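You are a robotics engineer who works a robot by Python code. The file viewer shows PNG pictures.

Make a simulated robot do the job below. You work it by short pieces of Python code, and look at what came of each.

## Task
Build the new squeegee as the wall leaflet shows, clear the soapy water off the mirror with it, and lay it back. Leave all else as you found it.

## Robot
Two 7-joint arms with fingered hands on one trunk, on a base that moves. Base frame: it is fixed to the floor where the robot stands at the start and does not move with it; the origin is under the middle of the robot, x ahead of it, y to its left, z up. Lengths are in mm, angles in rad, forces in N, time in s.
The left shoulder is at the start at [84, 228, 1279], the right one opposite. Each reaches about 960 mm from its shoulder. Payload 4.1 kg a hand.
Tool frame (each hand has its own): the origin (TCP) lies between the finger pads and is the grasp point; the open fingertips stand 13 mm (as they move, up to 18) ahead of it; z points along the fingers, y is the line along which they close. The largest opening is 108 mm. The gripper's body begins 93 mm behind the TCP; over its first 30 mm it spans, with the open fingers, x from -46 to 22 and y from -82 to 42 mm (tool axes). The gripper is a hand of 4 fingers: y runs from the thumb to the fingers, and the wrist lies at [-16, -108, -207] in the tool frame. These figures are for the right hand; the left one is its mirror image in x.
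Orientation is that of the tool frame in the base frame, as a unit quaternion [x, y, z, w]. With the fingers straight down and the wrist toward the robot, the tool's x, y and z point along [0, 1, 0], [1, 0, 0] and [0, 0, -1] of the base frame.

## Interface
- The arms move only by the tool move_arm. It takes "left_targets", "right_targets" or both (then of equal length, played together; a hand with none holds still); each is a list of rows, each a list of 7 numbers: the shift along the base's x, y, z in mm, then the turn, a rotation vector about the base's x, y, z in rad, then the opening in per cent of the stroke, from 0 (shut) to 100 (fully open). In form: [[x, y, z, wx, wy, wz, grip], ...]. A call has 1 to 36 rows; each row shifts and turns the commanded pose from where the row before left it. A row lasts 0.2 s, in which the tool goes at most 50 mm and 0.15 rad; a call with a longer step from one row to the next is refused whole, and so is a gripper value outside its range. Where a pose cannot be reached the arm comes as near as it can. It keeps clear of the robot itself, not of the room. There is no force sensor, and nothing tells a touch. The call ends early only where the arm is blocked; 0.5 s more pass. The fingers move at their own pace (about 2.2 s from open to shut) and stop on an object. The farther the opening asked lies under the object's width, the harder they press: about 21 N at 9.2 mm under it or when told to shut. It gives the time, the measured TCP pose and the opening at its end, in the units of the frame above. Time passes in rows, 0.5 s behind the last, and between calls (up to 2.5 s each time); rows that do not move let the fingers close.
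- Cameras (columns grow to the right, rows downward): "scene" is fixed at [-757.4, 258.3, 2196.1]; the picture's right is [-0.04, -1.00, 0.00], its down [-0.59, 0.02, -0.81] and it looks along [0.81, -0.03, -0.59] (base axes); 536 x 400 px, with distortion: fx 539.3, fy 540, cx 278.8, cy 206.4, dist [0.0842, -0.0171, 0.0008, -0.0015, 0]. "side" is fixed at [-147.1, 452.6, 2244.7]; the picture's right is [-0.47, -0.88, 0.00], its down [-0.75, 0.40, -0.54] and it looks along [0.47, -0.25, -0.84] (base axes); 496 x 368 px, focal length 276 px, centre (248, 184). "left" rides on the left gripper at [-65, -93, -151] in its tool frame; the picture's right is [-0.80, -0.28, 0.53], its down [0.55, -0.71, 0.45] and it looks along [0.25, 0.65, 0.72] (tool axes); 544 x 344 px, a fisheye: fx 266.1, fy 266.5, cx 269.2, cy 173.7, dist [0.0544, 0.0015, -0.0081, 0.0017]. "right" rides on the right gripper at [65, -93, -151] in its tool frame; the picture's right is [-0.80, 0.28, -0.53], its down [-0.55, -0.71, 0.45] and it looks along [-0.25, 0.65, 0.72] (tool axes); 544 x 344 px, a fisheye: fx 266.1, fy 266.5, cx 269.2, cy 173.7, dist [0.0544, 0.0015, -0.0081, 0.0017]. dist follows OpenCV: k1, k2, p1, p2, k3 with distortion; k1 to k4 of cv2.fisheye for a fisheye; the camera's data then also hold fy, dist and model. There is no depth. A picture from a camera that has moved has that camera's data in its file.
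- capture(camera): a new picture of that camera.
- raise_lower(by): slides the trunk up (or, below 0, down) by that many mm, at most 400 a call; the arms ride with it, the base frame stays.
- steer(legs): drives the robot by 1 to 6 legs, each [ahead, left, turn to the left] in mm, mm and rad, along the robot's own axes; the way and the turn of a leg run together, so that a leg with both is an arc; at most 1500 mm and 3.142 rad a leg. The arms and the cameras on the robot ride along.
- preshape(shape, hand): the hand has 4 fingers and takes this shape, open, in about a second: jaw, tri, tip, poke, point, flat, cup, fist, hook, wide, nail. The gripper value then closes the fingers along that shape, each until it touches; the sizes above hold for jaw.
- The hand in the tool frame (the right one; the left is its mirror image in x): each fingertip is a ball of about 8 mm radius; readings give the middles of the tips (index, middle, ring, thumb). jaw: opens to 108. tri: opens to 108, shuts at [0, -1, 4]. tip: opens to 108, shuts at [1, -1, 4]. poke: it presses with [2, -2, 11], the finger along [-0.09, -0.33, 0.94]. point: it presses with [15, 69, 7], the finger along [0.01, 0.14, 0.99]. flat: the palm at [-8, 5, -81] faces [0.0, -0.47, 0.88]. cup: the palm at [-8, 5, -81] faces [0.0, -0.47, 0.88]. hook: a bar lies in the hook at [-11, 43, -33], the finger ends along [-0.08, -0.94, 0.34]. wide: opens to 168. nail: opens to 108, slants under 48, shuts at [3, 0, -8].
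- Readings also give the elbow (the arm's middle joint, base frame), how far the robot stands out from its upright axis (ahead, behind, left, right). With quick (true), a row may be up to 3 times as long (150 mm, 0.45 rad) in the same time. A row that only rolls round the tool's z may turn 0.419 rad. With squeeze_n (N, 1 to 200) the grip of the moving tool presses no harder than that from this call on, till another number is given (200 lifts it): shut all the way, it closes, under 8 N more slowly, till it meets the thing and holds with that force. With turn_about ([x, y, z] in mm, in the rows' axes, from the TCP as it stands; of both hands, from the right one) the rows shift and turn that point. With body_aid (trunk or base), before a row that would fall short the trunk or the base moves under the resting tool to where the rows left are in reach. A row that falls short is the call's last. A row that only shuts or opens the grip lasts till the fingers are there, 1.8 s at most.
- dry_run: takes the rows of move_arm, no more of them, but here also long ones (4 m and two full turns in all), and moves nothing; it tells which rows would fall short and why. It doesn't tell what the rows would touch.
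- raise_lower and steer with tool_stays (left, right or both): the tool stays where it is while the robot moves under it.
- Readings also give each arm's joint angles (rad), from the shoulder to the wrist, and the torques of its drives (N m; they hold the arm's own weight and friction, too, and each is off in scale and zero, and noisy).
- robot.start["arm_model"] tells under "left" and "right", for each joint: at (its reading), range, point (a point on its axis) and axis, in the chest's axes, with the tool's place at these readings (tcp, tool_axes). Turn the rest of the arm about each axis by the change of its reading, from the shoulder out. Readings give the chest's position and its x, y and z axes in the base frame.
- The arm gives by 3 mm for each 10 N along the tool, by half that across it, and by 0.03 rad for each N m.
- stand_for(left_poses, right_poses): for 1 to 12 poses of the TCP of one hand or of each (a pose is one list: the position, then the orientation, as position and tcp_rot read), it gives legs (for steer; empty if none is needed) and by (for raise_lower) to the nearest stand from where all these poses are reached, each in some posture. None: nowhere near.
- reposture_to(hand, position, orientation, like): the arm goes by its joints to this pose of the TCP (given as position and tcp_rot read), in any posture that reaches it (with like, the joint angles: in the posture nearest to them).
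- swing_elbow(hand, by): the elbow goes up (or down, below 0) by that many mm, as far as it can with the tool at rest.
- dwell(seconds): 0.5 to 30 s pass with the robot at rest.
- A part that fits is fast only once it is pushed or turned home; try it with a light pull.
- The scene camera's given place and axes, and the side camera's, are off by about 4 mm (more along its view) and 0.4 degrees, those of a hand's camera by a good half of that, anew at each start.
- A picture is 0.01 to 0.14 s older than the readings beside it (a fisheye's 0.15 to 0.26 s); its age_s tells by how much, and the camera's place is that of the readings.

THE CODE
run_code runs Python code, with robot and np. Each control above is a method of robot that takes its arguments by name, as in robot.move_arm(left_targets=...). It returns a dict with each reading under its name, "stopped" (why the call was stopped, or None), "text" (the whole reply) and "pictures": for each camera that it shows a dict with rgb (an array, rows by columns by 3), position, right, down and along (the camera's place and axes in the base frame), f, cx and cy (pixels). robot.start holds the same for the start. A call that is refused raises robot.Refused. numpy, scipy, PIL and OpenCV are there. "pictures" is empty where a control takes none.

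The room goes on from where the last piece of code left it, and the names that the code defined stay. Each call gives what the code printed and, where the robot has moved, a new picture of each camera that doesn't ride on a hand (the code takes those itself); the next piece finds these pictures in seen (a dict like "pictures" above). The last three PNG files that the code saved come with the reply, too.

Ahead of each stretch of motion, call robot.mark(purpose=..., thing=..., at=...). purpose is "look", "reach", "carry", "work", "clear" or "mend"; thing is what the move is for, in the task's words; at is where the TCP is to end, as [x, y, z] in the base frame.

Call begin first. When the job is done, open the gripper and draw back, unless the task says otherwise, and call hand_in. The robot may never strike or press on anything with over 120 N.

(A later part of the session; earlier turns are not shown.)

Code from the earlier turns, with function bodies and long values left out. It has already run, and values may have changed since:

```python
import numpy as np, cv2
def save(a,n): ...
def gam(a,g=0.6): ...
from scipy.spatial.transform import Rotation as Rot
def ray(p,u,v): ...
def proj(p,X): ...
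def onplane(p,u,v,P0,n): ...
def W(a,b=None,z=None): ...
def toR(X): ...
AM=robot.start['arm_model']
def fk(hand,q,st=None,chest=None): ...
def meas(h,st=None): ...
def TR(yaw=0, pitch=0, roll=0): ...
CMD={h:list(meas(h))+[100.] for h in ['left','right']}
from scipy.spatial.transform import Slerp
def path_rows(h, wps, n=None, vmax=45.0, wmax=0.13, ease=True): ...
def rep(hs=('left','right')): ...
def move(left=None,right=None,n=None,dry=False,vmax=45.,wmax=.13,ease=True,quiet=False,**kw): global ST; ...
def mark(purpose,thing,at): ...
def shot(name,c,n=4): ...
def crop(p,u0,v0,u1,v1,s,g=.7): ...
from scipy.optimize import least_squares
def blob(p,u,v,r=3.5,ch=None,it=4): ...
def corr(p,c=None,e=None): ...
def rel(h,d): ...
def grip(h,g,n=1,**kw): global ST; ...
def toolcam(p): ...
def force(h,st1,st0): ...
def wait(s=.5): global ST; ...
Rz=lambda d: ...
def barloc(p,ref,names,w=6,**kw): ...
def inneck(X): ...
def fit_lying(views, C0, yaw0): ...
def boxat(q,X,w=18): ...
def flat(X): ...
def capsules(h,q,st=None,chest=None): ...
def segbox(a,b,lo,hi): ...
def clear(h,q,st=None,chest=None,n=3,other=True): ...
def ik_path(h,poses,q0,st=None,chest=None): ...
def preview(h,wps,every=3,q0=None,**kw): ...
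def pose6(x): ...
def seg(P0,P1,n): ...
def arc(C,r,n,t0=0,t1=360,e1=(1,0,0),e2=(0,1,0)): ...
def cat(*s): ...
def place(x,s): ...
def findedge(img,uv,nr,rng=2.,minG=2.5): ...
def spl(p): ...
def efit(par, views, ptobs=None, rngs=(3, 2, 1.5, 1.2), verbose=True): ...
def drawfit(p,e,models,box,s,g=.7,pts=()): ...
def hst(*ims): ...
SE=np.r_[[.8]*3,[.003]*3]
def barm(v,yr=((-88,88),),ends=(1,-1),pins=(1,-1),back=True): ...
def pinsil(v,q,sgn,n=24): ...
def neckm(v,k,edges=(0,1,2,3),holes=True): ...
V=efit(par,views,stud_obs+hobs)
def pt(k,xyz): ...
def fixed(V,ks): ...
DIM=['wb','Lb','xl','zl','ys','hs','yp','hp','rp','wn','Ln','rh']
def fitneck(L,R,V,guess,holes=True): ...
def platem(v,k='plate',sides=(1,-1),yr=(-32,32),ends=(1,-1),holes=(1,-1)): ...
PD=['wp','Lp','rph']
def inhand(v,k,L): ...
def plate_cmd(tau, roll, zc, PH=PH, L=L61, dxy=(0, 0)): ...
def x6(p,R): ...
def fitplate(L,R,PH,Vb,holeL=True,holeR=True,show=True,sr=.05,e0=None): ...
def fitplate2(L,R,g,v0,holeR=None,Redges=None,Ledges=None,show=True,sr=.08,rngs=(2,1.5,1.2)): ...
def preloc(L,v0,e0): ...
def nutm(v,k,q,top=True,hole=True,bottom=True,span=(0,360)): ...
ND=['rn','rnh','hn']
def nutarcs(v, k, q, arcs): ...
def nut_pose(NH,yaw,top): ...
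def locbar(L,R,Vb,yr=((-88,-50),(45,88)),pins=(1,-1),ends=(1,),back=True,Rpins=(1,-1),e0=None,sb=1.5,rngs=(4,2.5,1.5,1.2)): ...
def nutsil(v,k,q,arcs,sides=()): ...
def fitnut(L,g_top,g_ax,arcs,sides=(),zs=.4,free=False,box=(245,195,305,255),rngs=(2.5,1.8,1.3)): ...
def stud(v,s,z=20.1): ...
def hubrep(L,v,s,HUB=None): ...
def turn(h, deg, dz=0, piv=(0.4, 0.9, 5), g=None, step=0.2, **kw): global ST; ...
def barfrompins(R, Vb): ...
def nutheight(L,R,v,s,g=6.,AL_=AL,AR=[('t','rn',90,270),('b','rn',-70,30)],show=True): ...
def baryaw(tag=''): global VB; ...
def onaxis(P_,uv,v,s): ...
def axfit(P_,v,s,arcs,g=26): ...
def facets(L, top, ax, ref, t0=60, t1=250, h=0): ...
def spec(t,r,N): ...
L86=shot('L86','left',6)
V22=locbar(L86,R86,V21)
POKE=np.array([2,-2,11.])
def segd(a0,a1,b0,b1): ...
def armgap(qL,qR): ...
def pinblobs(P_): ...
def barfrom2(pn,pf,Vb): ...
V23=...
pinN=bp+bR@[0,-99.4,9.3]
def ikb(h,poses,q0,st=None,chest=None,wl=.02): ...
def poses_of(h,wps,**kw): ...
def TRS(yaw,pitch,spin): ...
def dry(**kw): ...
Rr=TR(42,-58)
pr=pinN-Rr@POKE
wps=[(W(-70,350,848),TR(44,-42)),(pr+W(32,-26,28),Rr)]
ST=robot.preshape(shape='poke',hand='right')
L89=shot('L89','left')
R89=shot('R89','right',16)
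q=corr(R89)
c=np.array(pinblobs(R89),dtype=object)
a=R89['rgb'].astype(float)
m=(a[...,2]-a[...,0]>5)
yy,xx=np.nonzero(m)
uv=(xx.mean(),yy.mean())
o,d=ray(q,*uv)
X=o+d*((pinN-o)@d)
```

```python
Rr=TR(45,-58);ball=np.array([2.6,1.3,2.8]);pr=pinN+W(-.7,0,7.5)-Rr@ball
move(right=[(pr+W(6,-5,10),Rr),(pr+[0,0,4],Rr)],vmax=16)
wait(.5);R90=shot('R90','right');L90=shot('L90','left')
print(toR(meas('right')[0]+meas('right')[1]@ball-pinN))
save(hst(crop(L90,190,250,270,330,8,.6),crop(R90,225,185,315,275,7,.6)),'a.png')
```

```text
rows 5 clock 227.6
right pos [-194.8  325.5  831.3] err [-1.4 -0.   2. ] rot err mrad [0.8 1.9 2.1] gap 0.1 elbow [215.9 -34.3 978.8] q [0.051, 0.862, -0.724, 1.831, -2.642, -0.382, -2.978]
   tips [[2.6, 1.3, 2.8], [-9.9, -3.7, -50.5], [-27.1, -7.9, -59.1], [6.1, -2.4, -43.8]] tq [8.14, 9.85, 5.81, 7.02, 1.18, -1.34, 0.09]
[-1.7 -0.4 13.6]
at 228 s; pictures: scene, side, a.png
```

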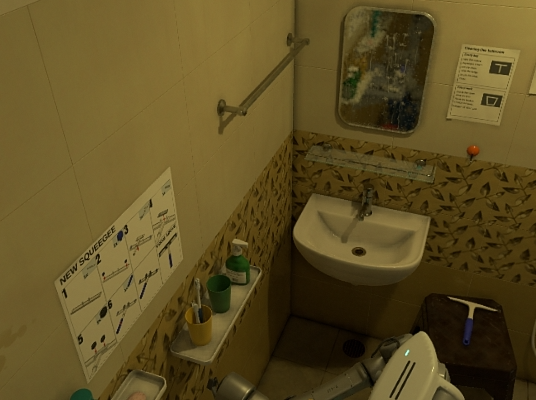

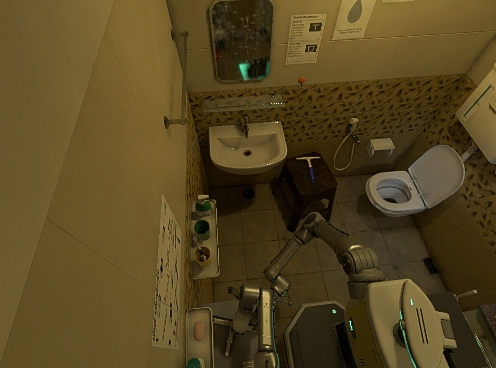

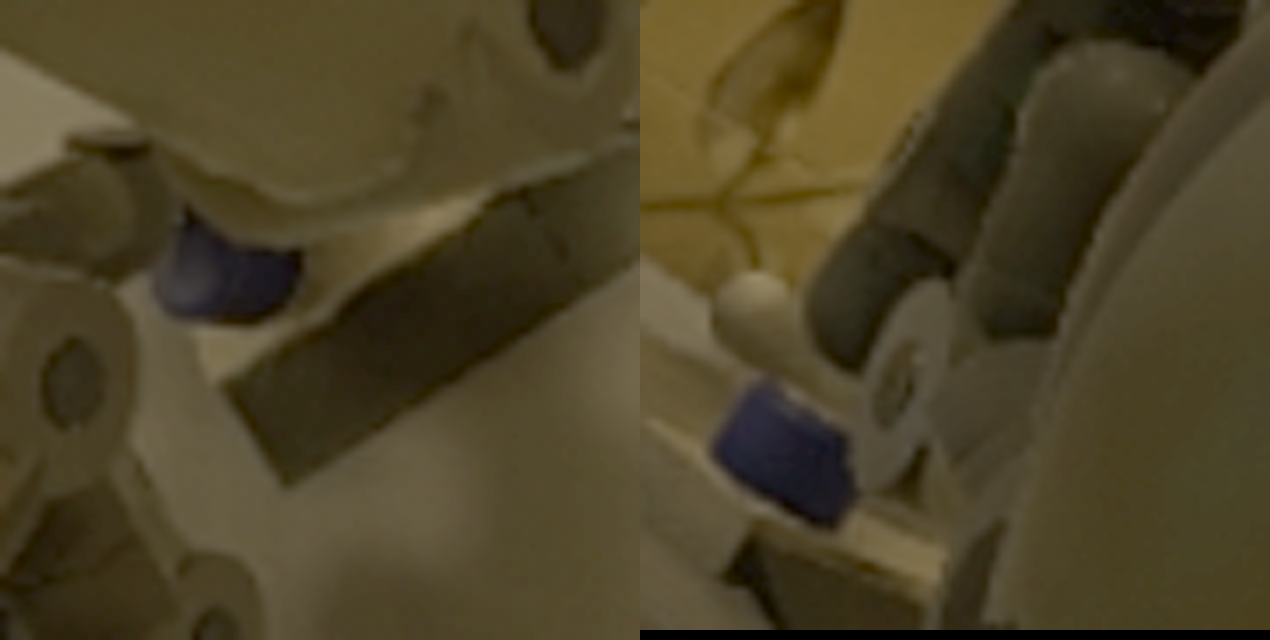

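```python
mark('work','hold the bar down and screw the first black nut on',CMD['left'][0])
move(right=[(rel('right',[1,0,-9.5]),)],n=3)
wait(.5);R91=shot('R91','right');L91=shot('L91','left');print('F right',force('right',R91['st'],R90['st']))
CMD['left'][1]
yawL=lambda:float(np.degrees(np.arctan2(-toR(CMD['left'][1][:,1])[0],toR(CMD['left'][1][:,1])[1])))
print(yawL())
save(hst(crop(L91,190,250,270,330,8,.6),crop(R91,225,185,315,275,7,.6)),'a.png')
oo=ik_path('left',[(CMD['left'][0],TR(y)) for y in range(60,-90,-15)],ST['left_joint angles'])
print([armgap(q,ST['right_joint angles'])[0] for q,e in oo])
```

```text
rows 3 clock 229.2
right pos [-191.8  324.1  821.9] err [ 0.7 -1.5  2.1] rot err mrad [ 3.6  0.8 -1.7] gap 0.1 elbow [215.1 -32.4 975.7] q [0.051, 0.857, -0.735, 1.803, -2.655, -0.41, -2.971]
   tips [[1.2, 5.6, 4.8], [-9.9, -3.7, -50.5], [-27.1, -7.9, -59.1], [6.1, -2.4, -43.8]] tq [7.58, 8.98, 4.95, 5.73, 0.89, -0.51, -0.04]
F right [ 1.2 -0.6  6.2]
66.0
[(42, 'flange', 'palm'), (38, 'flange', 'palm'), (38, 'flange', 'palm'), (42, 'flange', 'palm'), (48, 'flange', 'palm'), (54, 'cam', 'palm'), (57, 'cam', 'palm'), (68, 'cam', 'palm'), (75, 'palm', 'palm'), (73, 'palm', 'palm')]
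at 230 s; pictures: scene, side, a.png
```

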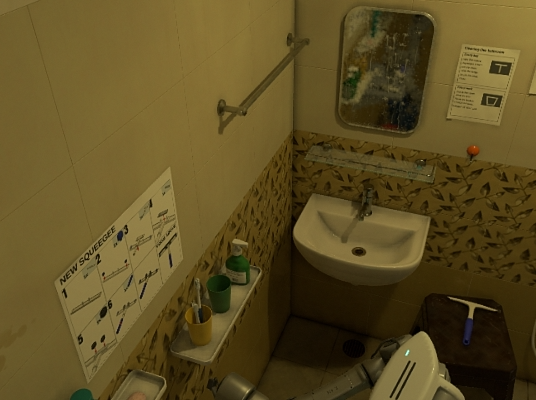

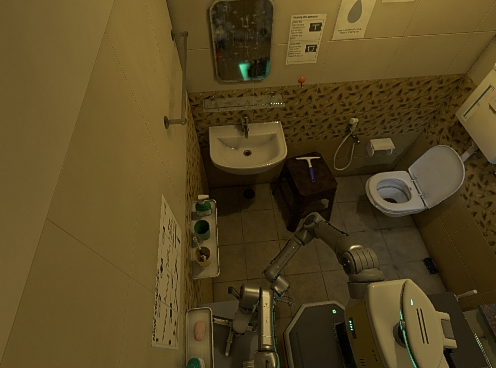

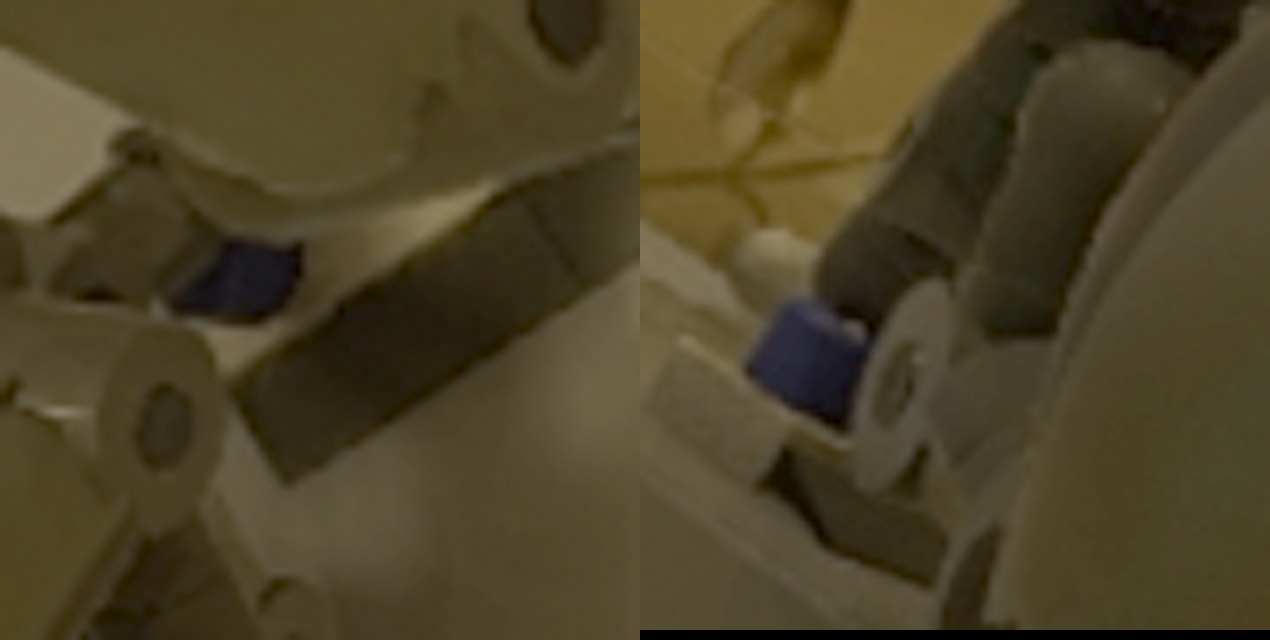

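```python
turn('left',-66,dz=1.0,piv=(.2,0,5),step=.15)
L92=shot('L92','left');R92=shot('R92','right');print('F right',force('right',R92['st'],R90['st']),ST['right_fingertips'][0])
save(hst(gam(L92['rgb'],.7),gam(R92['rgb'],.7)),'b.png')
```

```text
left pos [-173.1  394.4  831.6] err [-0.3 -1.9 -0.3] rot err mrad [5.9 1.2 4.4] gap 15.1 elbow [-487.2  316.3 1202. ] q [1.497, 0.209, -1.929, 1.792, 0.674, -1.311, 2.239]
   tips [[-9.1, 14.2, 4.1], [10.0, 13.9, 3.3], [26.9, -4.5, -70.7], [0.1, -16.3, 3.0]] tq [20.96, 5.62, 8.55, -0.63, -1.23, -0.44, 0.13]
F right [-0.4  2.   8.6] [3.7, 1.3, 4.0]
at 232 s; pictures: scene, side, b.png
```

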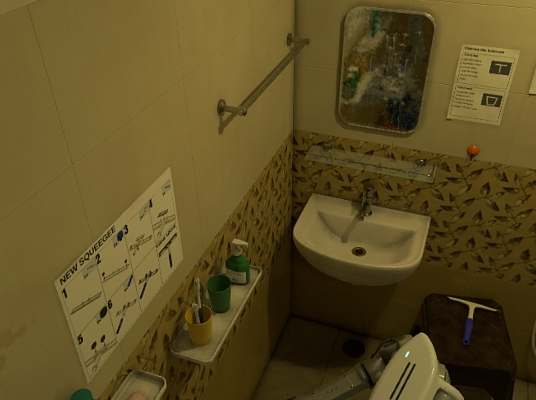

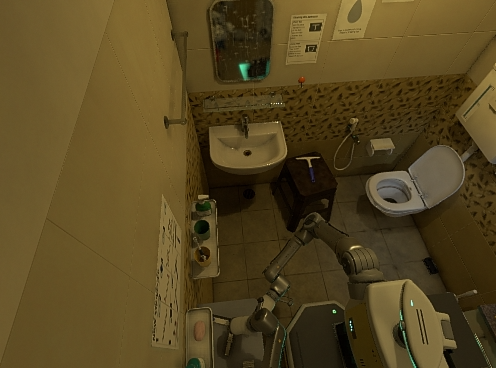

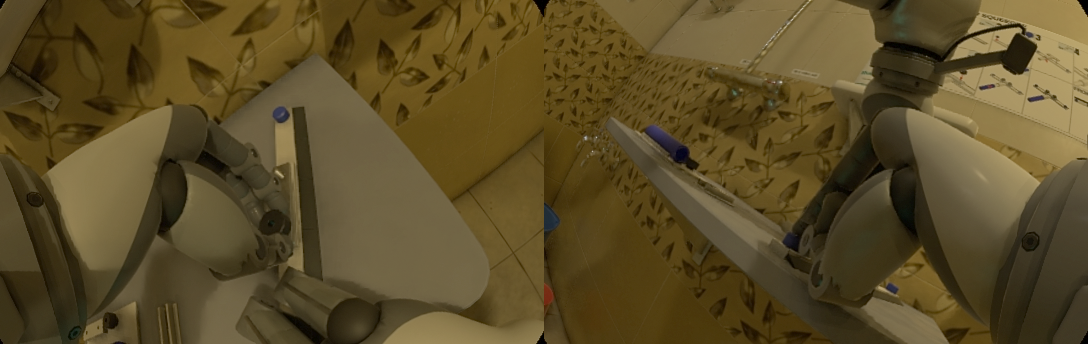

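```python
wait(.5);L92=shot('L92','left',6);R92=shot('R92','right')
print(pinblobs(L92))
def locbarL(L,Vb,yr=((55,88),),pins=(1,),ends=(1,),back=False,extra=((-55,40),),sb=2,rngs=(5,3,1.8,1.2),show=None):
    par=dict(eL=(np.zeros(6),SE*1.2),bar=(Vb['bar'],np.r_[sb,sb,.2,.001,.005,.015*sb]),**fixed(V,DIM+PD+ND))
    def mb(v):
        S=[barm(v,yr,ends=ends,back=back)]+[pinsil(v,corr(L),s) for s in pins]
        for y0,y1 in extra: S.append(place(v['bar'],seg((v['xl'],y0,-v['zl']),(v['xl'],y1,-v['zl']),15)))
        return cat(*S)
    v=efit(par,[(L,'eL',mb)],rngs=rngs,verbose=False);L['e']=v['eL'];v['_m']=mb(v)[0]
    print('bar',v['bar'][:3].round(1).tolist(),round(float(np.degrees(v['bar'][5])),1),'eL',toR(v['eL'][:3]).round(1).tolist())
    if show: save(drawfit(L,v['eL'],[v['_m']],show,4),'a.png')
    return v
pf=pinblobs(L92)[0][0][:2];sn=toR(meas('left')[0])[:2];u=(pf-sn)/np.linalg.norm(pf-sn)
V24=locbarL(L92,barfrom2(pf-198.8*u,pf,V23),show=(220,90,400,320));hubrep(L92,V24,-1)
print(toR(pose6(V24['bar'])[0]+pose6(V24['bar'])[1]@[0,-99.4,9.3]),toR(meas('right')[0]+meas('right')[1]@ST['right_fingertips'][0]))
save(crop(R92,225,185,315,275,7,.6),'b.png')
```

```text
[(array([-137.4,  515.8,  813.5]), np.int32(141))]
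bar [-166.8, 421.1, 808.0] -17.4 eL [0.3, -0.1, 0.2]
hub - stud top [0.09, -3.07, -7.96] axis [0.007, 0.013, 1.0]
[-196.4  326.2  817.4] [-195.6  326.3  823.8]
at 233 s; pictures: scene, side, a.png, b.png
```

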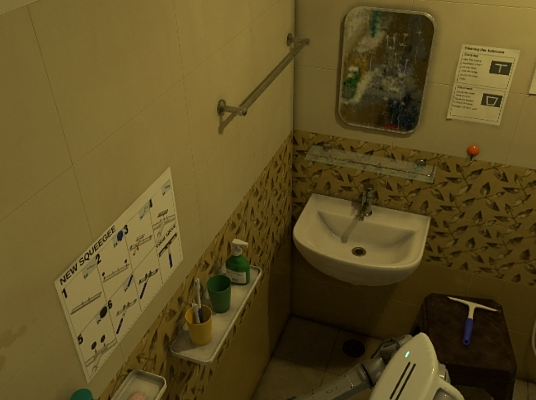

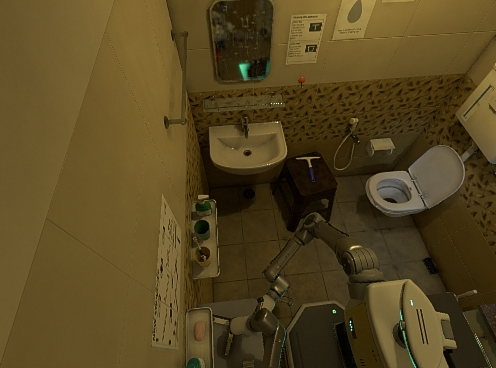

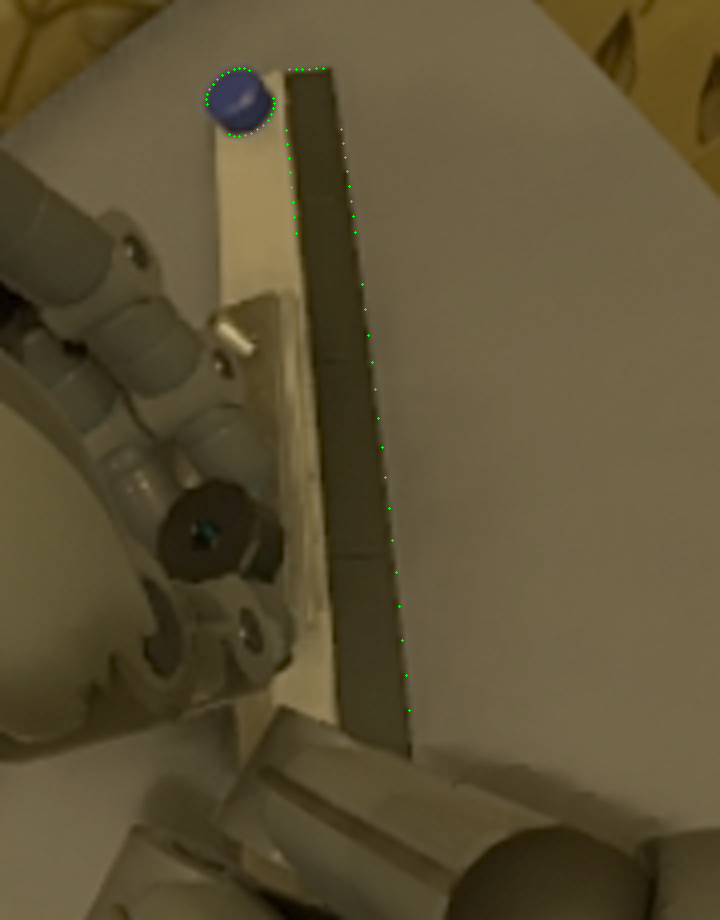

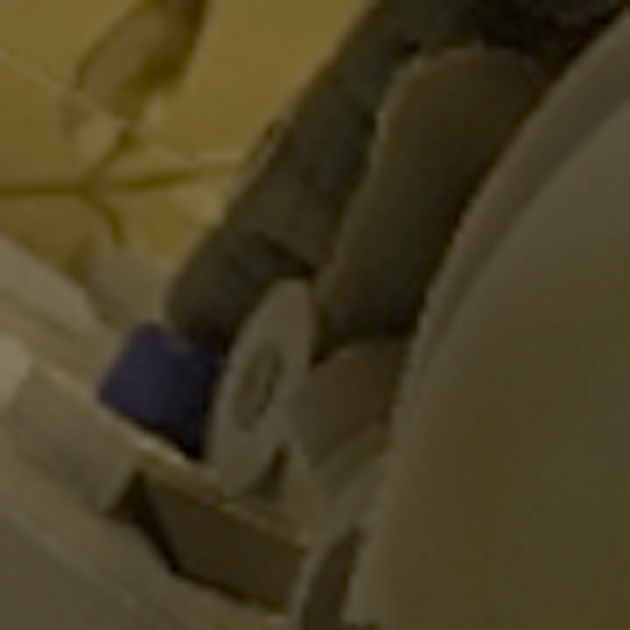

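```python
turn('left',-84,dz=.8,piv=(.2,0,5),step=.15)
print('F right',force('right',ST,R90['st']),ST['right_fingertips'][0])
L93=shot('L93','left')
def back(yaw,p,g=26):
    grip('left',g)
    n=int(np.ceil(np.radians(abs(yaw-yawL()))/.148))+1
    move(left=[(p,TR(yaw))],wmax=.148,quiet=True)
P66=CMD['left'][0]*[1,1,0]+[0,0,831.6]
back(66,P66)
wait(.5);L94=shot('L94','left',8)
V25=locbarL(L94,V24,yr=((45,88),),extra=((-85,40),),back=True,show=(200,100,460,320));hubrep(L94,V25,-1)
def nuth(L,v,s,g=26):
    uv=blob(L,*proj(corr(L),stud(v,s,g)),r=4.5,ch=lambda a:a[...,0]);r=onaxis(L,uv,v,s),axfit(L,v,s,[('t','rn',80,235),('b','rn',5,60)],g);print('nut height',r);return r
nuth(L94,V25,-1)
v=locbarL(L86,V22,yr=((45,88),),extra=((-85,40),),back=True);nuth(L86,v,-1)
save(hst(crop(L86,245,165,365,275,6,.55),crop(L94,245,165,365,275,6,.55)),'b.png')
```

```text
left pos [-174.2  395.6  833.6] err [-1.2 -0.5  0.9] rot err mrad [0.  0.  5.2] gap 16.7 elbow [-531.8  323.  1265.3] q [1.628, 0.351, -2.197, 1.581, 0.3, 0.003, 1.361]
   tips [[-9.9, 14.6, 3.8], [9.8, 14.4, 4.4], [26.9, -4.5, -70.7], [0.1, -16.3, 3.0]] tq [23.49, 6.46, 7.53, -1.65, 0.13, 0.73, 0.15]
F right [-0.4 -2.5 10.4] [1.5, -1.0, 3.5]
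left pos [-174.2  395.3  833.4] err [-1.2 -0.7  0.7] rot err mrad [-1.  -1.7  5.2] gap 27.8 elbow [-532.7  323.  1264.3] q [1.628, 0.351, -2.199, 1.581, 0.302, 0.005, 1.363]
   tips [[-9.6, 21.1, 4.3], [8.9, 21.7, 4.0], [26.8, -7.2, -60.3], [1.1, -21.9, 3.3]] tq [22.72, 6.51, 7.3, -2.29, 0.02, 0.22, 0.03]
bar [-165.0, 418.1, 808.0] -17.0 eL [-0.3, 0.4, -0.4]
hub - stud top [-2.61, 1.89, -9.85] axis [-0.012, 0.018, 1.0]
nut height ((27.46, 0.04), 26.34)
bar [-171.3, 419.9, 808.1] -9.3 eL [0.2, 0.3, 0.2]
nut height ((27.55, 0.14), 26.94)
at 243 s; pictures: scene, side, a.png, b.png
```

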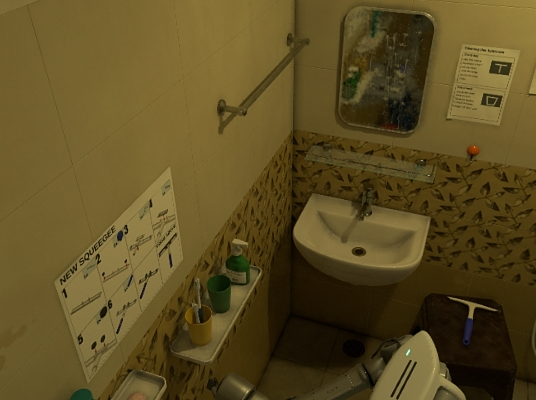

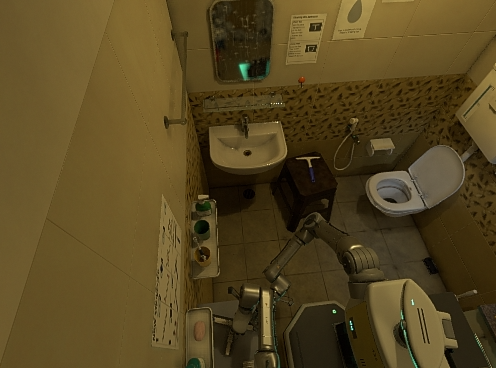

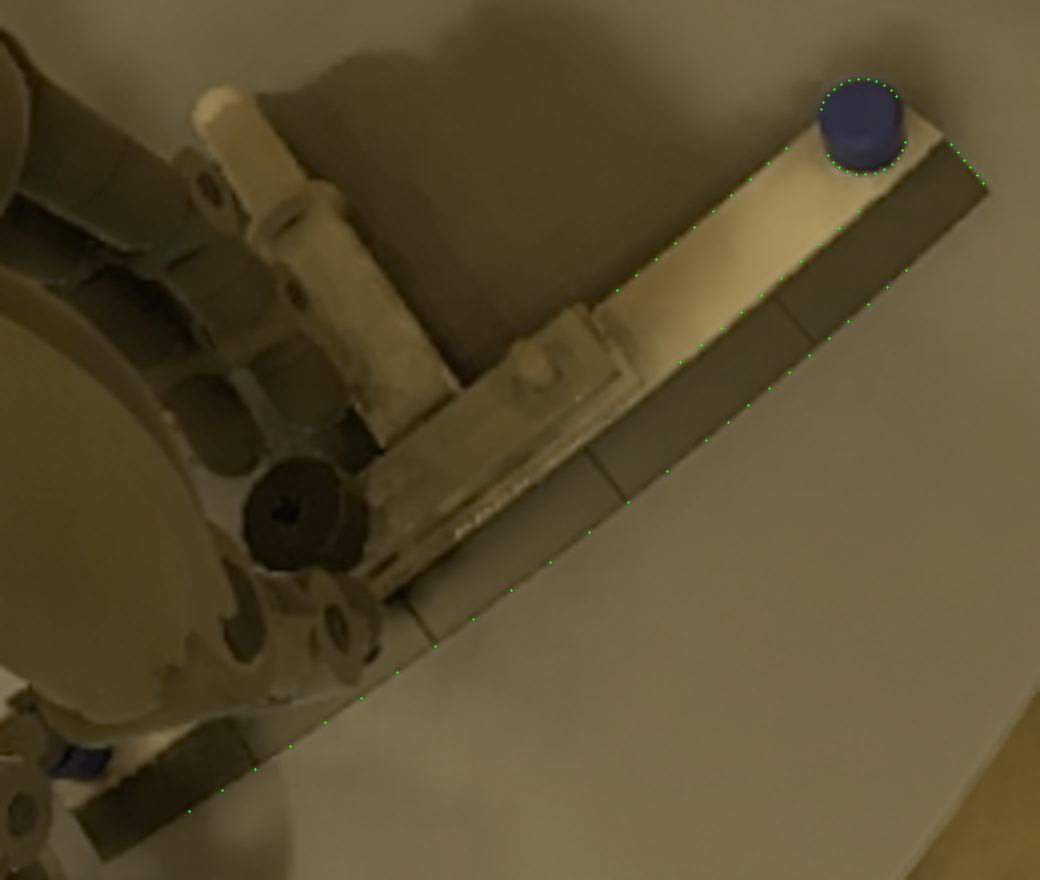

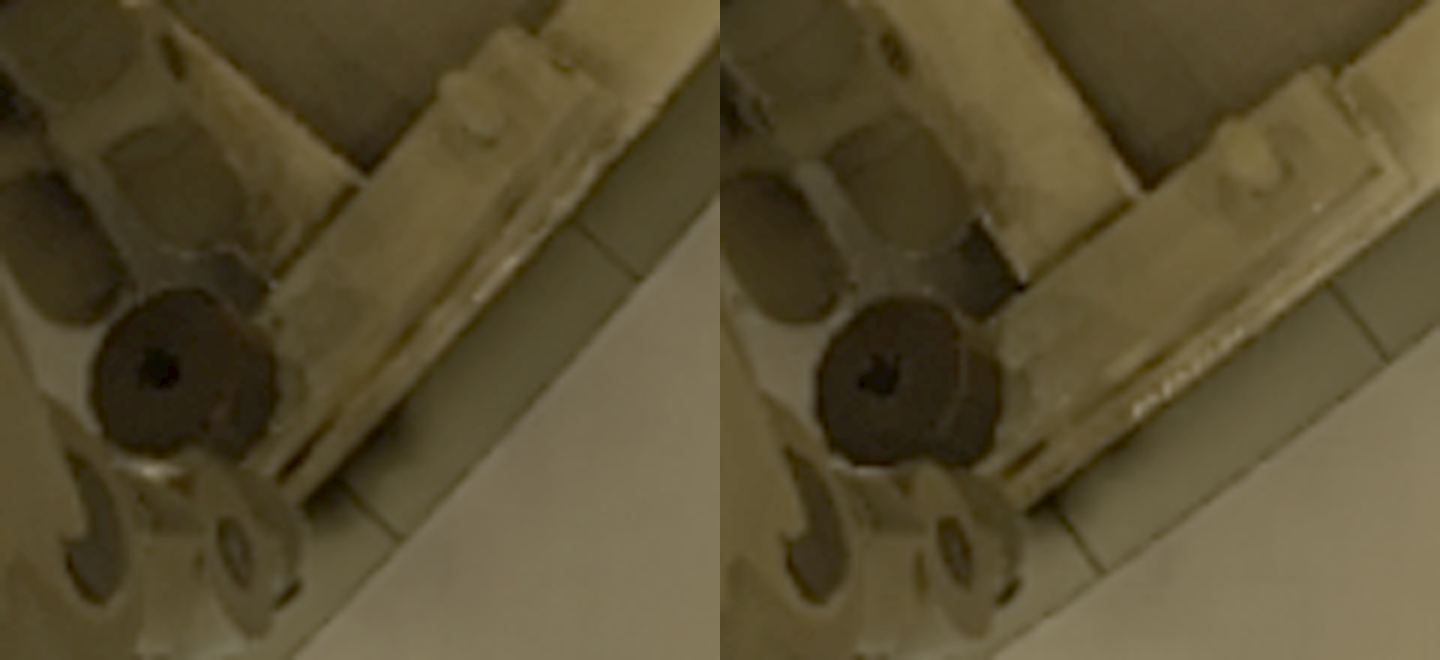

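```python
def roll_rows(deg,g,step):
    n=int(np.ceil(abs(np.radians(deg))/step))+1;v=np.ones(n);v[0]=v[-1]=.5;v*=np.radians(deg)/v.sum()
    return [[0,0,0,0,0,float(a),float(g)] for a in v]
def nut_in_tool(L,z=-1.3):
    tc=toolcam(L);uv=blob(L,*proj(tc,[.4,.3,z]),r=5.5,ch=lambda a:a[...,0]);uv=blob(L,*uv,r=4.5,ch=lambda a:a[...,0]);return onplane(tc,*uv,[0,0,z],[0,0,1])
LOG=[]
def stroke(L,deg=150,sq=10,gain=.6,z=-1.3):
    global ST
    e=nut_in_tool(L,z)-[.4,.2,z];d=CMD['left'][1]@(e*gain*[1,1,0]);rows=[]
    if np.linalg.norm(e)>.8: rows.append([*map(float,d),0,0,0,26.]);CMD['left'][0]=CMD['left'][0]+d
    rows+=[[0,0,0,0,0,0,0.]]*2+roll_rows(-deg,0,.2)
    ST=robot.move_arm(left_targets=rows,squeeze_n=sq);CMD['left'][1]=Rz(-deg)@CMD['left'][1];CMD['left'][2]=0
    if ST['stopped']: print('STOPPED',ST['text'])
    s1={k:v for k,v in ST.items() if k!='pictures'};LOG.append(s1)
    print('off',e[:2].round(1).tolist(),'| end: tips',[ST['left_fingertips'][i] for i in(0,1,3)],'tq',ST['left_joint torques'][4:],'Fr',force('right',ST,R90['st']),ST['right_fingertips'][0])
def swing(deg=150):
    global ST
    ST=robot.move_arm(left_targets=[[0,0,0,0,0,0,26.]]+roll_rows(deg,26,.27));CMD['left'][1]=Rz(deg)@CMD['left'][1];CMD['left'][2]=26
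    if ST['stopped']: print('STOPPED',ST['text'])
    wait(.5)
print(toR(CMD['left'][1][:,2]))
Lc=L94;Vc=V25;SEQ=[L94]
for k in range(3):
    stroke(Lc);swing()
    Lc=shot('LA%d'%k,'left',8);SEQ.append(Lc)
    Vc=locbarL(Lc,Vc,yr=((45,88),),extra=((-85,40),),back=True);nuth(Lc,Vc,-1)
save(hst(*[crop(L,250,190,320,260,5,.5) for L in SEQ]),'b.png');save(gam(Lc['rgb'],.7),'a.png')
```

```text
[ 0.  0. -1.]
off [1.8, -1.6] | end: tips [[-10.5, 15.6, 5.3], [9.0, 10.2, 3.4], [0.7, -15.5, 2.5]] tq [-0.02, 1.63, 0.25] Fr [-1.9 -4.5 11.3] [1.8, -0.1, 2.5]
bar [-165.4, 416.4, 808.1] -18.0 eL [0.1, 0.3, -0.9]
nut height ((26.82, 0.07), 25.96)
off [0.9, -1.1] | end: tips [[-8.7, 12.6, 4.3], [9.3, 9.7, 4.0], [1.5, -17.9, 3.1]] tq [0.03, 0.63, 0.09] Fr [ 0.3 -1.9  4.8] [1.7, 3.7, 4.1]
bar [-166.4, 414.2, 808.1] -18.5 eL [0.2, 0.4, -0.9]
nut height ((26.54, 0.2), 25.44)
off [5.3, 1.3] | end: tips [[-11.2, 11.5, 5.5], [9.1, 12.1, 3.8], [0.5, -17.8, 2.8]] tq [0.15, 0.17, 0.07] Fr [-0.4 -0.1  6. ] [1.6, 3.6, 4.1]
bar [-170.2, 413.3, 808.1] -17.4 eL [0.5, 0.2, -0.5]
nut height ((26.57, 0.54), 25.03)
at 269 s; pictures: scene, side, b.png, a.png
```

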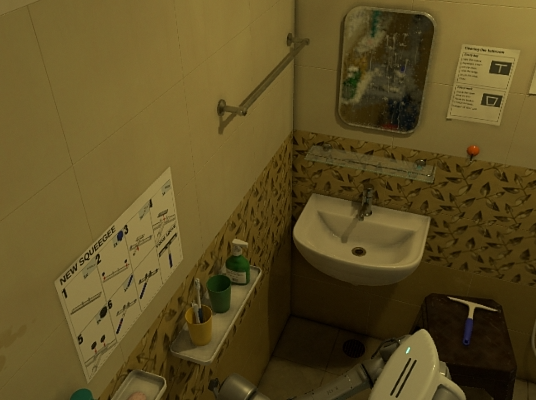

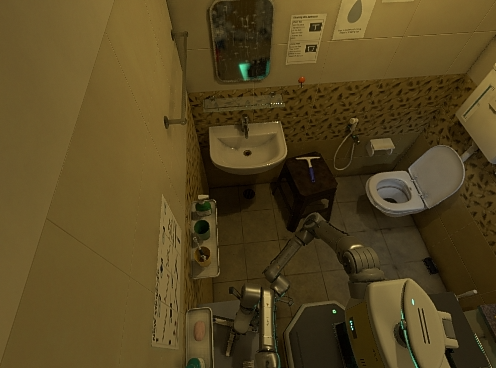

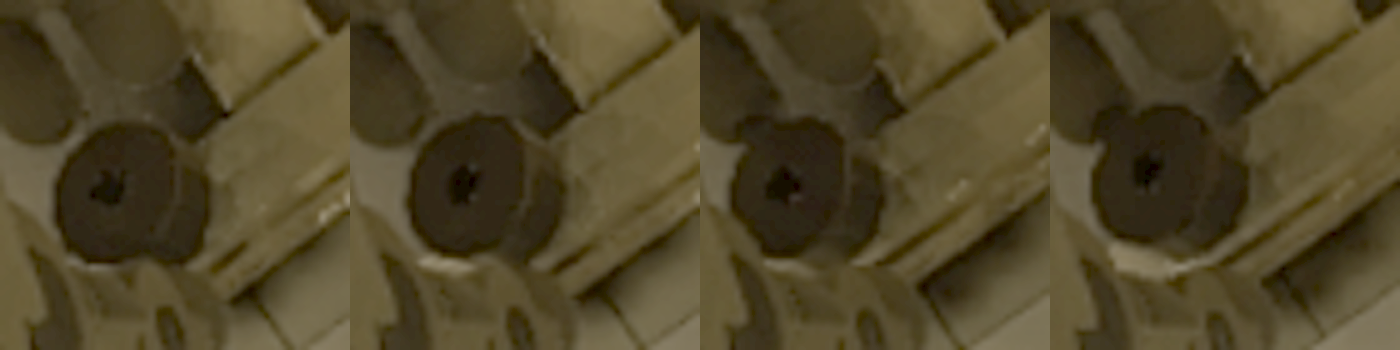

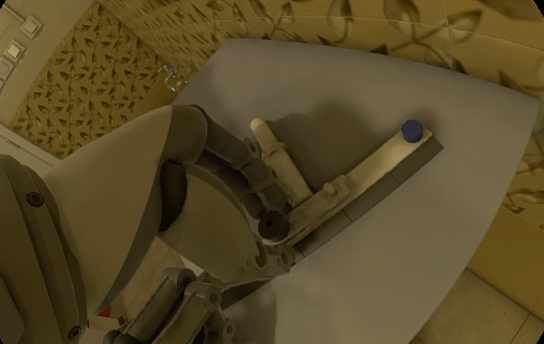

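```python
R95=shot('R95','right',8)
save(hst(crop(R91,215,185,305,275,7,.6),crop(R95,215,185,305,275,7,.6)),'a.png')
save(hst(crop(L94,170,250,270,344,7,.55),crop(Lc,170,250,270,344,7,.55)),'b.png')
bp,bR=pose6(Vc['bar']);print(toR(bp+bR@[0,-99.4,9.3]),toR(meas('right')[0]+meas('right')[1]@ST['right_fingertips'][0]),toR(CMD['left'][0]),toR(stud(Vc,-1)));hubrep(Lc,Vc,-1);rep(['left','right'])
```

```text
[-199.7  318.4  817.5] [-196.4  326.6  823.4] [-174.2  391.3  831.6] [-177.   390.2  828.2]
hub - stud top [1.94, 1.66, -9.66] axis [-0.012, 0.013, 1.0]
left pos [-174.2  390.9  831.4] err [ 0.  -0.4 -0.2] rot err mrad [5.7 2.7 7.8] gap 28.7 elbow [-409.4  283.  1141.1] q [1.354, -0.052, -1.634, 1.358, 1.147, -1.871, 2.876]
   tips [[-9.8, 22.1, 5.0], [8.5, 21.8, 4.2], [27.2, -7.3, -60.1], [1.8, -23.8, 3.0]] tq [20.53, 1.57, 7.4, 0.65, -1.0, -0.65, 0.05]
right pos [-191.5  324.6  822. ] err [ 0.9 -1.   2.2] rot err mrad [3.2 1.4 1. ] gap 0.1 elbow [211.  -34.3 981.8] q [0.049, 0.846, -0.733, 1.789, -2.676, -0.415, -2.955]
   tips [[2.0, 3.8, 3.4], [-9.9, -3.7, -50.5], [-27.1, -7.9, -59.1], [5.7, -4.5, -43.6]] tq [6.6, 10.02, 4.23, 4.73, 0.65, -0.13, -0.05]
at 269 s; pictures: a.png, b.png
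```

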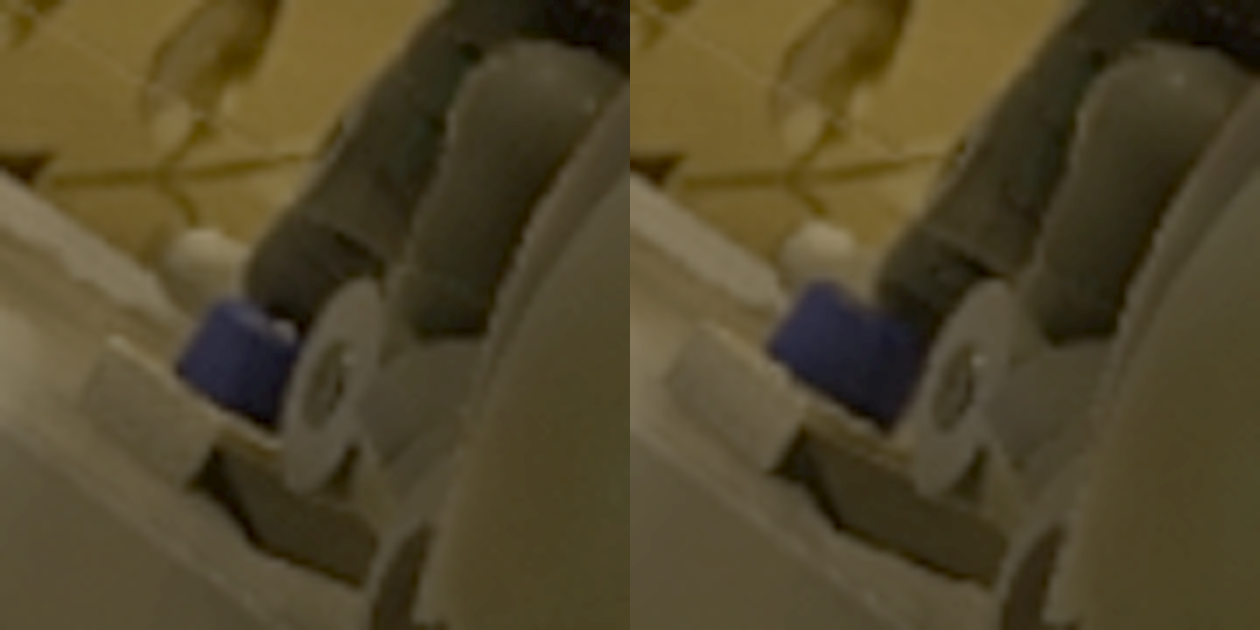

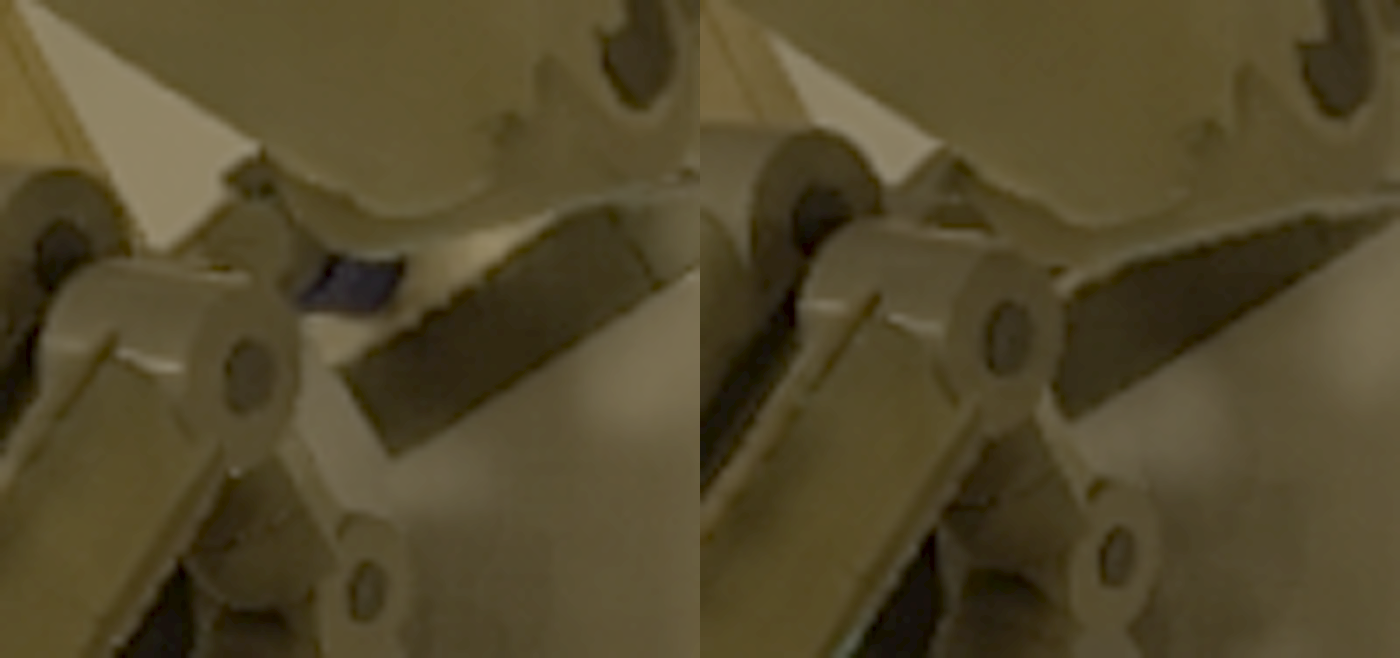

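```python
move(right=[(rel('right',[0,0,7.5]),),(rel('right',[-4,-8,7.5]),),(rel('right',[-4,-8,-1]),)],vmax=7)
def stroke2(L,deg=150,sq=10,z=-1.3,dz=0,comp=(.8,1.5),pause=None):
    global ST
    e=nut_in_tool(L,z);off=(e-[.4,.2,z])*[1,1,0];rows=[];d=CMD['left'][1]@(off*.7)
    if np.linalg.norm(off)>1.2: rows.append([*map(float,d),0,0,0,26.]);CMD['left'][0]=CMD['left'][0]+d;e=e-off*.7
    rows+=[[0,0,0,0,0,0,0.]]*2
    n=int(np.ceil(np.radians(deg)/.148))+1;v=np.ones(n);v[0]=v[-1]=.5;f=np.cumsum(v)/v.sum()
    p0,R0_,_=CMD['left'];piv=np.array([e[0],e[1],0]);c=p0+R0_@piv;pp=p0;fp=0
    for t in f:
        Rn=Rz(-deg*t)@R0_;p=c-Rn@piv+W(comp[0],comp[1],dz)*t
        rows.append([*map(float,p-pp),0,0,float(np.radians(-deg*(t-fp))),0.]);pp=p;fp=t
    ST=robot.move_arm(left_targets=rows,squeeze_n=sq);CMD['left']=[pp,Rn,0]
    if ST['stopped']: print('STOPPED',ST['text'])
    s1={k:v for k,v in ST.items() if k!='pictures'};LOG.append(s1)
    print('off',off[:2].round(1).tolist(),'| end: tips',[ST['left_fingertips'][i] for i in(0,1,3)],'tq',ST['left_joint torques'][4:],'Fr',force('right',ST,R90['st']),ST['right_fingertips'][0])
    return p0
def swing2(p0,deg=150):
    global ST
    d=p0-CMD['left'][0]
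    ST=robot.move_arm(left_targets=[[0,0,0,0,0,0,26.]]+roll_rows(deg,26,.27)+[[*map(float,d),0,0,0,26.]]);CMD['left']=[p0,Rz(deg)@CMD['left'][1],26]
    if ST['stopped']: print('STOPPED',ST['text'])
    wait(.5)
wait(.5);Lc=shot('LA3','left',8);print('Fr',force('right',ST,R90['st']))
p0=stroke2(Lc,dz=1.2)
Le=shot('LE3','left',4);Re=shot('RE3','right',4)
swing2(p0)
Lc=shot('LA4','left',8);SEQ.append(Lc)
Vc=locbarL(Lc,Vc,yr=((45,88),),extra=((-70,40),),back=True);nuth(Lc,Vc,-1)
save(hst(crop(Le,235,175,345,275,6,.55),crop(Re,215,185,305,275,6.5,.6)),'b.png');save(gam(Lc['rgb'],.7),'a.png')
```

```text
rows 5 clock 270.7
right pos [-196.7  316.6  823. ] err [-0.3 -0.9  4.2] rot err mrad [ 4.9  3.7 -0.6] gap 0.1 elbow [208.4 -37.  977.3] q [0.03, 0.841, -0.728, 1.808, -2.677, -0.41, -2.971]
   tips [[1.2, 0.9, 3.7], [-9.9, -3.7, -50.5], [-27.1, -7.9, -59.1], [5.7, -4.5, -43.6]] tq [5.21, 9.99, 2.81, 3.62, 0.3, 0.77, -0.04]
Fr [ 3.5 -2.2  9.1]
off [3.0, 2.6] | end: tips [[-9.6, 14.0, 5.4], [10.0, 12.7, 3.7], [0.0, -16.6, 2.8]] tq [0.1, 0.45, 0.13] Fr [ 0.6 -2.5  6.3] [1.7, 3.9, 3.9]
bar [-169.9, 412.8, 808.1] -18.7 eL [-0.1, 0.1, 0.7]
nut height ((25.63, 0.82), 24.6)
at 281 s; pictures: scene, side, b.png, a.png
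```

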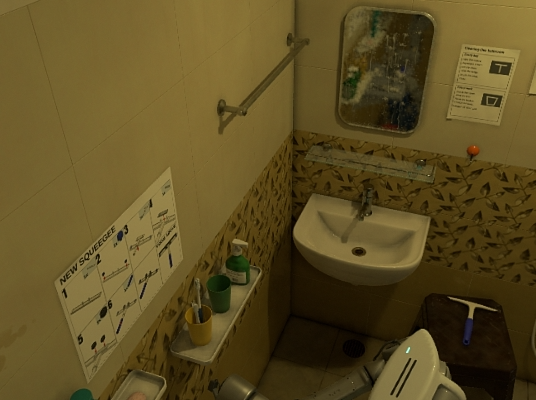

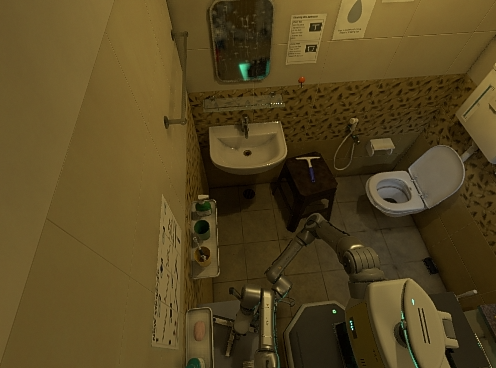

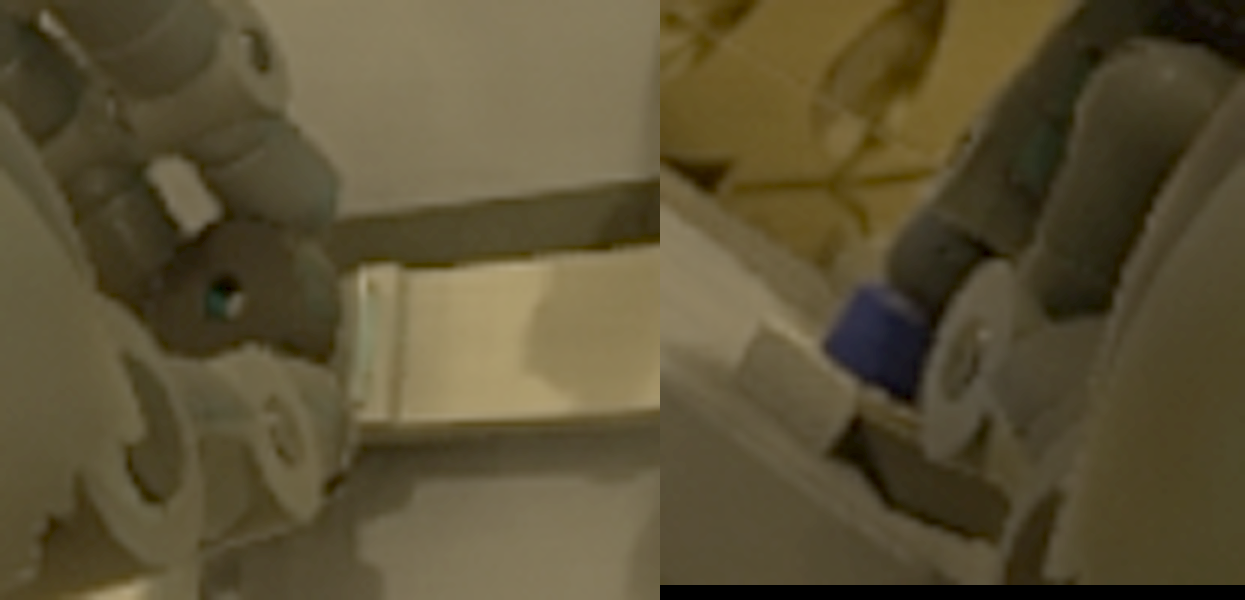

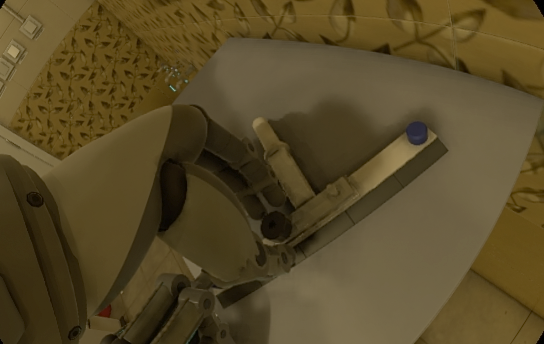

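```python
def part(deg,piv,dz=0,comp=(0,0),sq=None):
    global ST
    n=int(np.ceil(np.radians(deg)/.148));f=np.arange(1,n+1)/n
    p0,R0_,_=CMD['left'];piv=np.array([piv[0],piv[1],0]);c=p0+R0_@piv;pp=p0;fp=0;rows=[]
    for t in f:
        Rn=Rz(-deg*t)@R0_;p=c-Rn@piv+W(comp[0],comp[1],dz)*t
        rows.append([*map(float,p-pp),0,0,float(np.radians(-deg*(t-fp))),0.]);pp=p;fp=t
    ST=robot.move_arm(left_targets=rows,**({'squeeze_n':sq} if sq else {}));CMD['left']=[pp,Rn,0]
    if ST['stopped']: print('STOPPED',ST['text'])
    Fr=force('right',ST,R90['st']);LOG.append({k:v for k,v in ST.items() if k!='pictures'})
    print('yaw',round(yawL()),'tips',[ST['left_fingertips'][i] for i in(0,1,3)],'tq',ST['left_joint torques'][4:],'Fr',Fr,ST['right_fingertips'][0])
    return Fr
def close_on(L,z=-.7,sq=12):
    global ST
    e=nut_in_tool(L,z);off=(e-[.4,.2,z])*[1,1,0];rows=[];d=CMD['left'][1]@(off*.7);print('off',off[:2].round(1))
    if np.linalg.norm(off)>1.2: rows.append([*map(float,d),0,0,0,26.]);CMD['left'][0]=CMD['left'][0]+d;e=e-off*.7
    ST=robot.move_arm(left_targets=rows+[[0,0,0,0,0,0,0.]]*2,squeeze_n=sq);CMD['left'][2]=0
    print('closed',[ST['left_fingertips'][i] for i in(0,1,3)],'tq',ST['left_joint torques'][4:],'Fr',force('right',ST,R90['st']));return e
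e=close_on(Lc);p0=CMD['left'][0].copy();ims=[]
for k in range(3):
    Fr=part(50,e,dz=.4,comp=(.27,.5));L=shot('LP%d'%k,'left',2);R=shot('RP%d'%k,'right',2);ims.append(np.vstack([crop(L,225,160,345,280,4,.55),crop(R,200,190,320,280,4,.6)]))
    t=np.array(ST['left_fingertips'])
    if abs(Fr[0])>3.5 or abs(t[3,0]-.4)>2 or abs((t[0,0]+t[1,0])/2)>1.8: print('load up');break
save(hst(*ims),'a.png')
```

```text
off [0.9 1.2]
closed [[-9.2, 15.4, 3.8], [8.8, 12.9, 4.1], [-1.2, -16.2, 3.2]] tq [-1.15, -0.82, 0.12] Fr [ 2.  -0.6  6.2]
yaw 16 tips [[-10.1, 14.1, 4.3], [10.1, 12.5, 4.1], [-1.2, -16.2, 3.2]] tq [-1.3, -0.64, 0.13] Fr [1.2 0.2 6. ] [1.7, 3.9, 3.9]
yaw -34 tips [[-10.1, 14.1, 4.3], [10.1, 12.5, 4.1], [-1.2, -16.2, 3.2]] tq [-0.83, 0.05, 0.13] Fr [ 0.6 -0.9  6.6] [1.7, 3.9, 3.9]
yaw -84 tips [[-8.6, 15.3, 4.2], [10.1, 12.5, 4.1], [0.8, -16.0, 3.1]] tq [0.22, 0.23, 0.11] Fr [ 2.1 -1.5  7.2] [1.7, 3.9, 3.9]
at 288 s; pictures: scene, side, a.png
```

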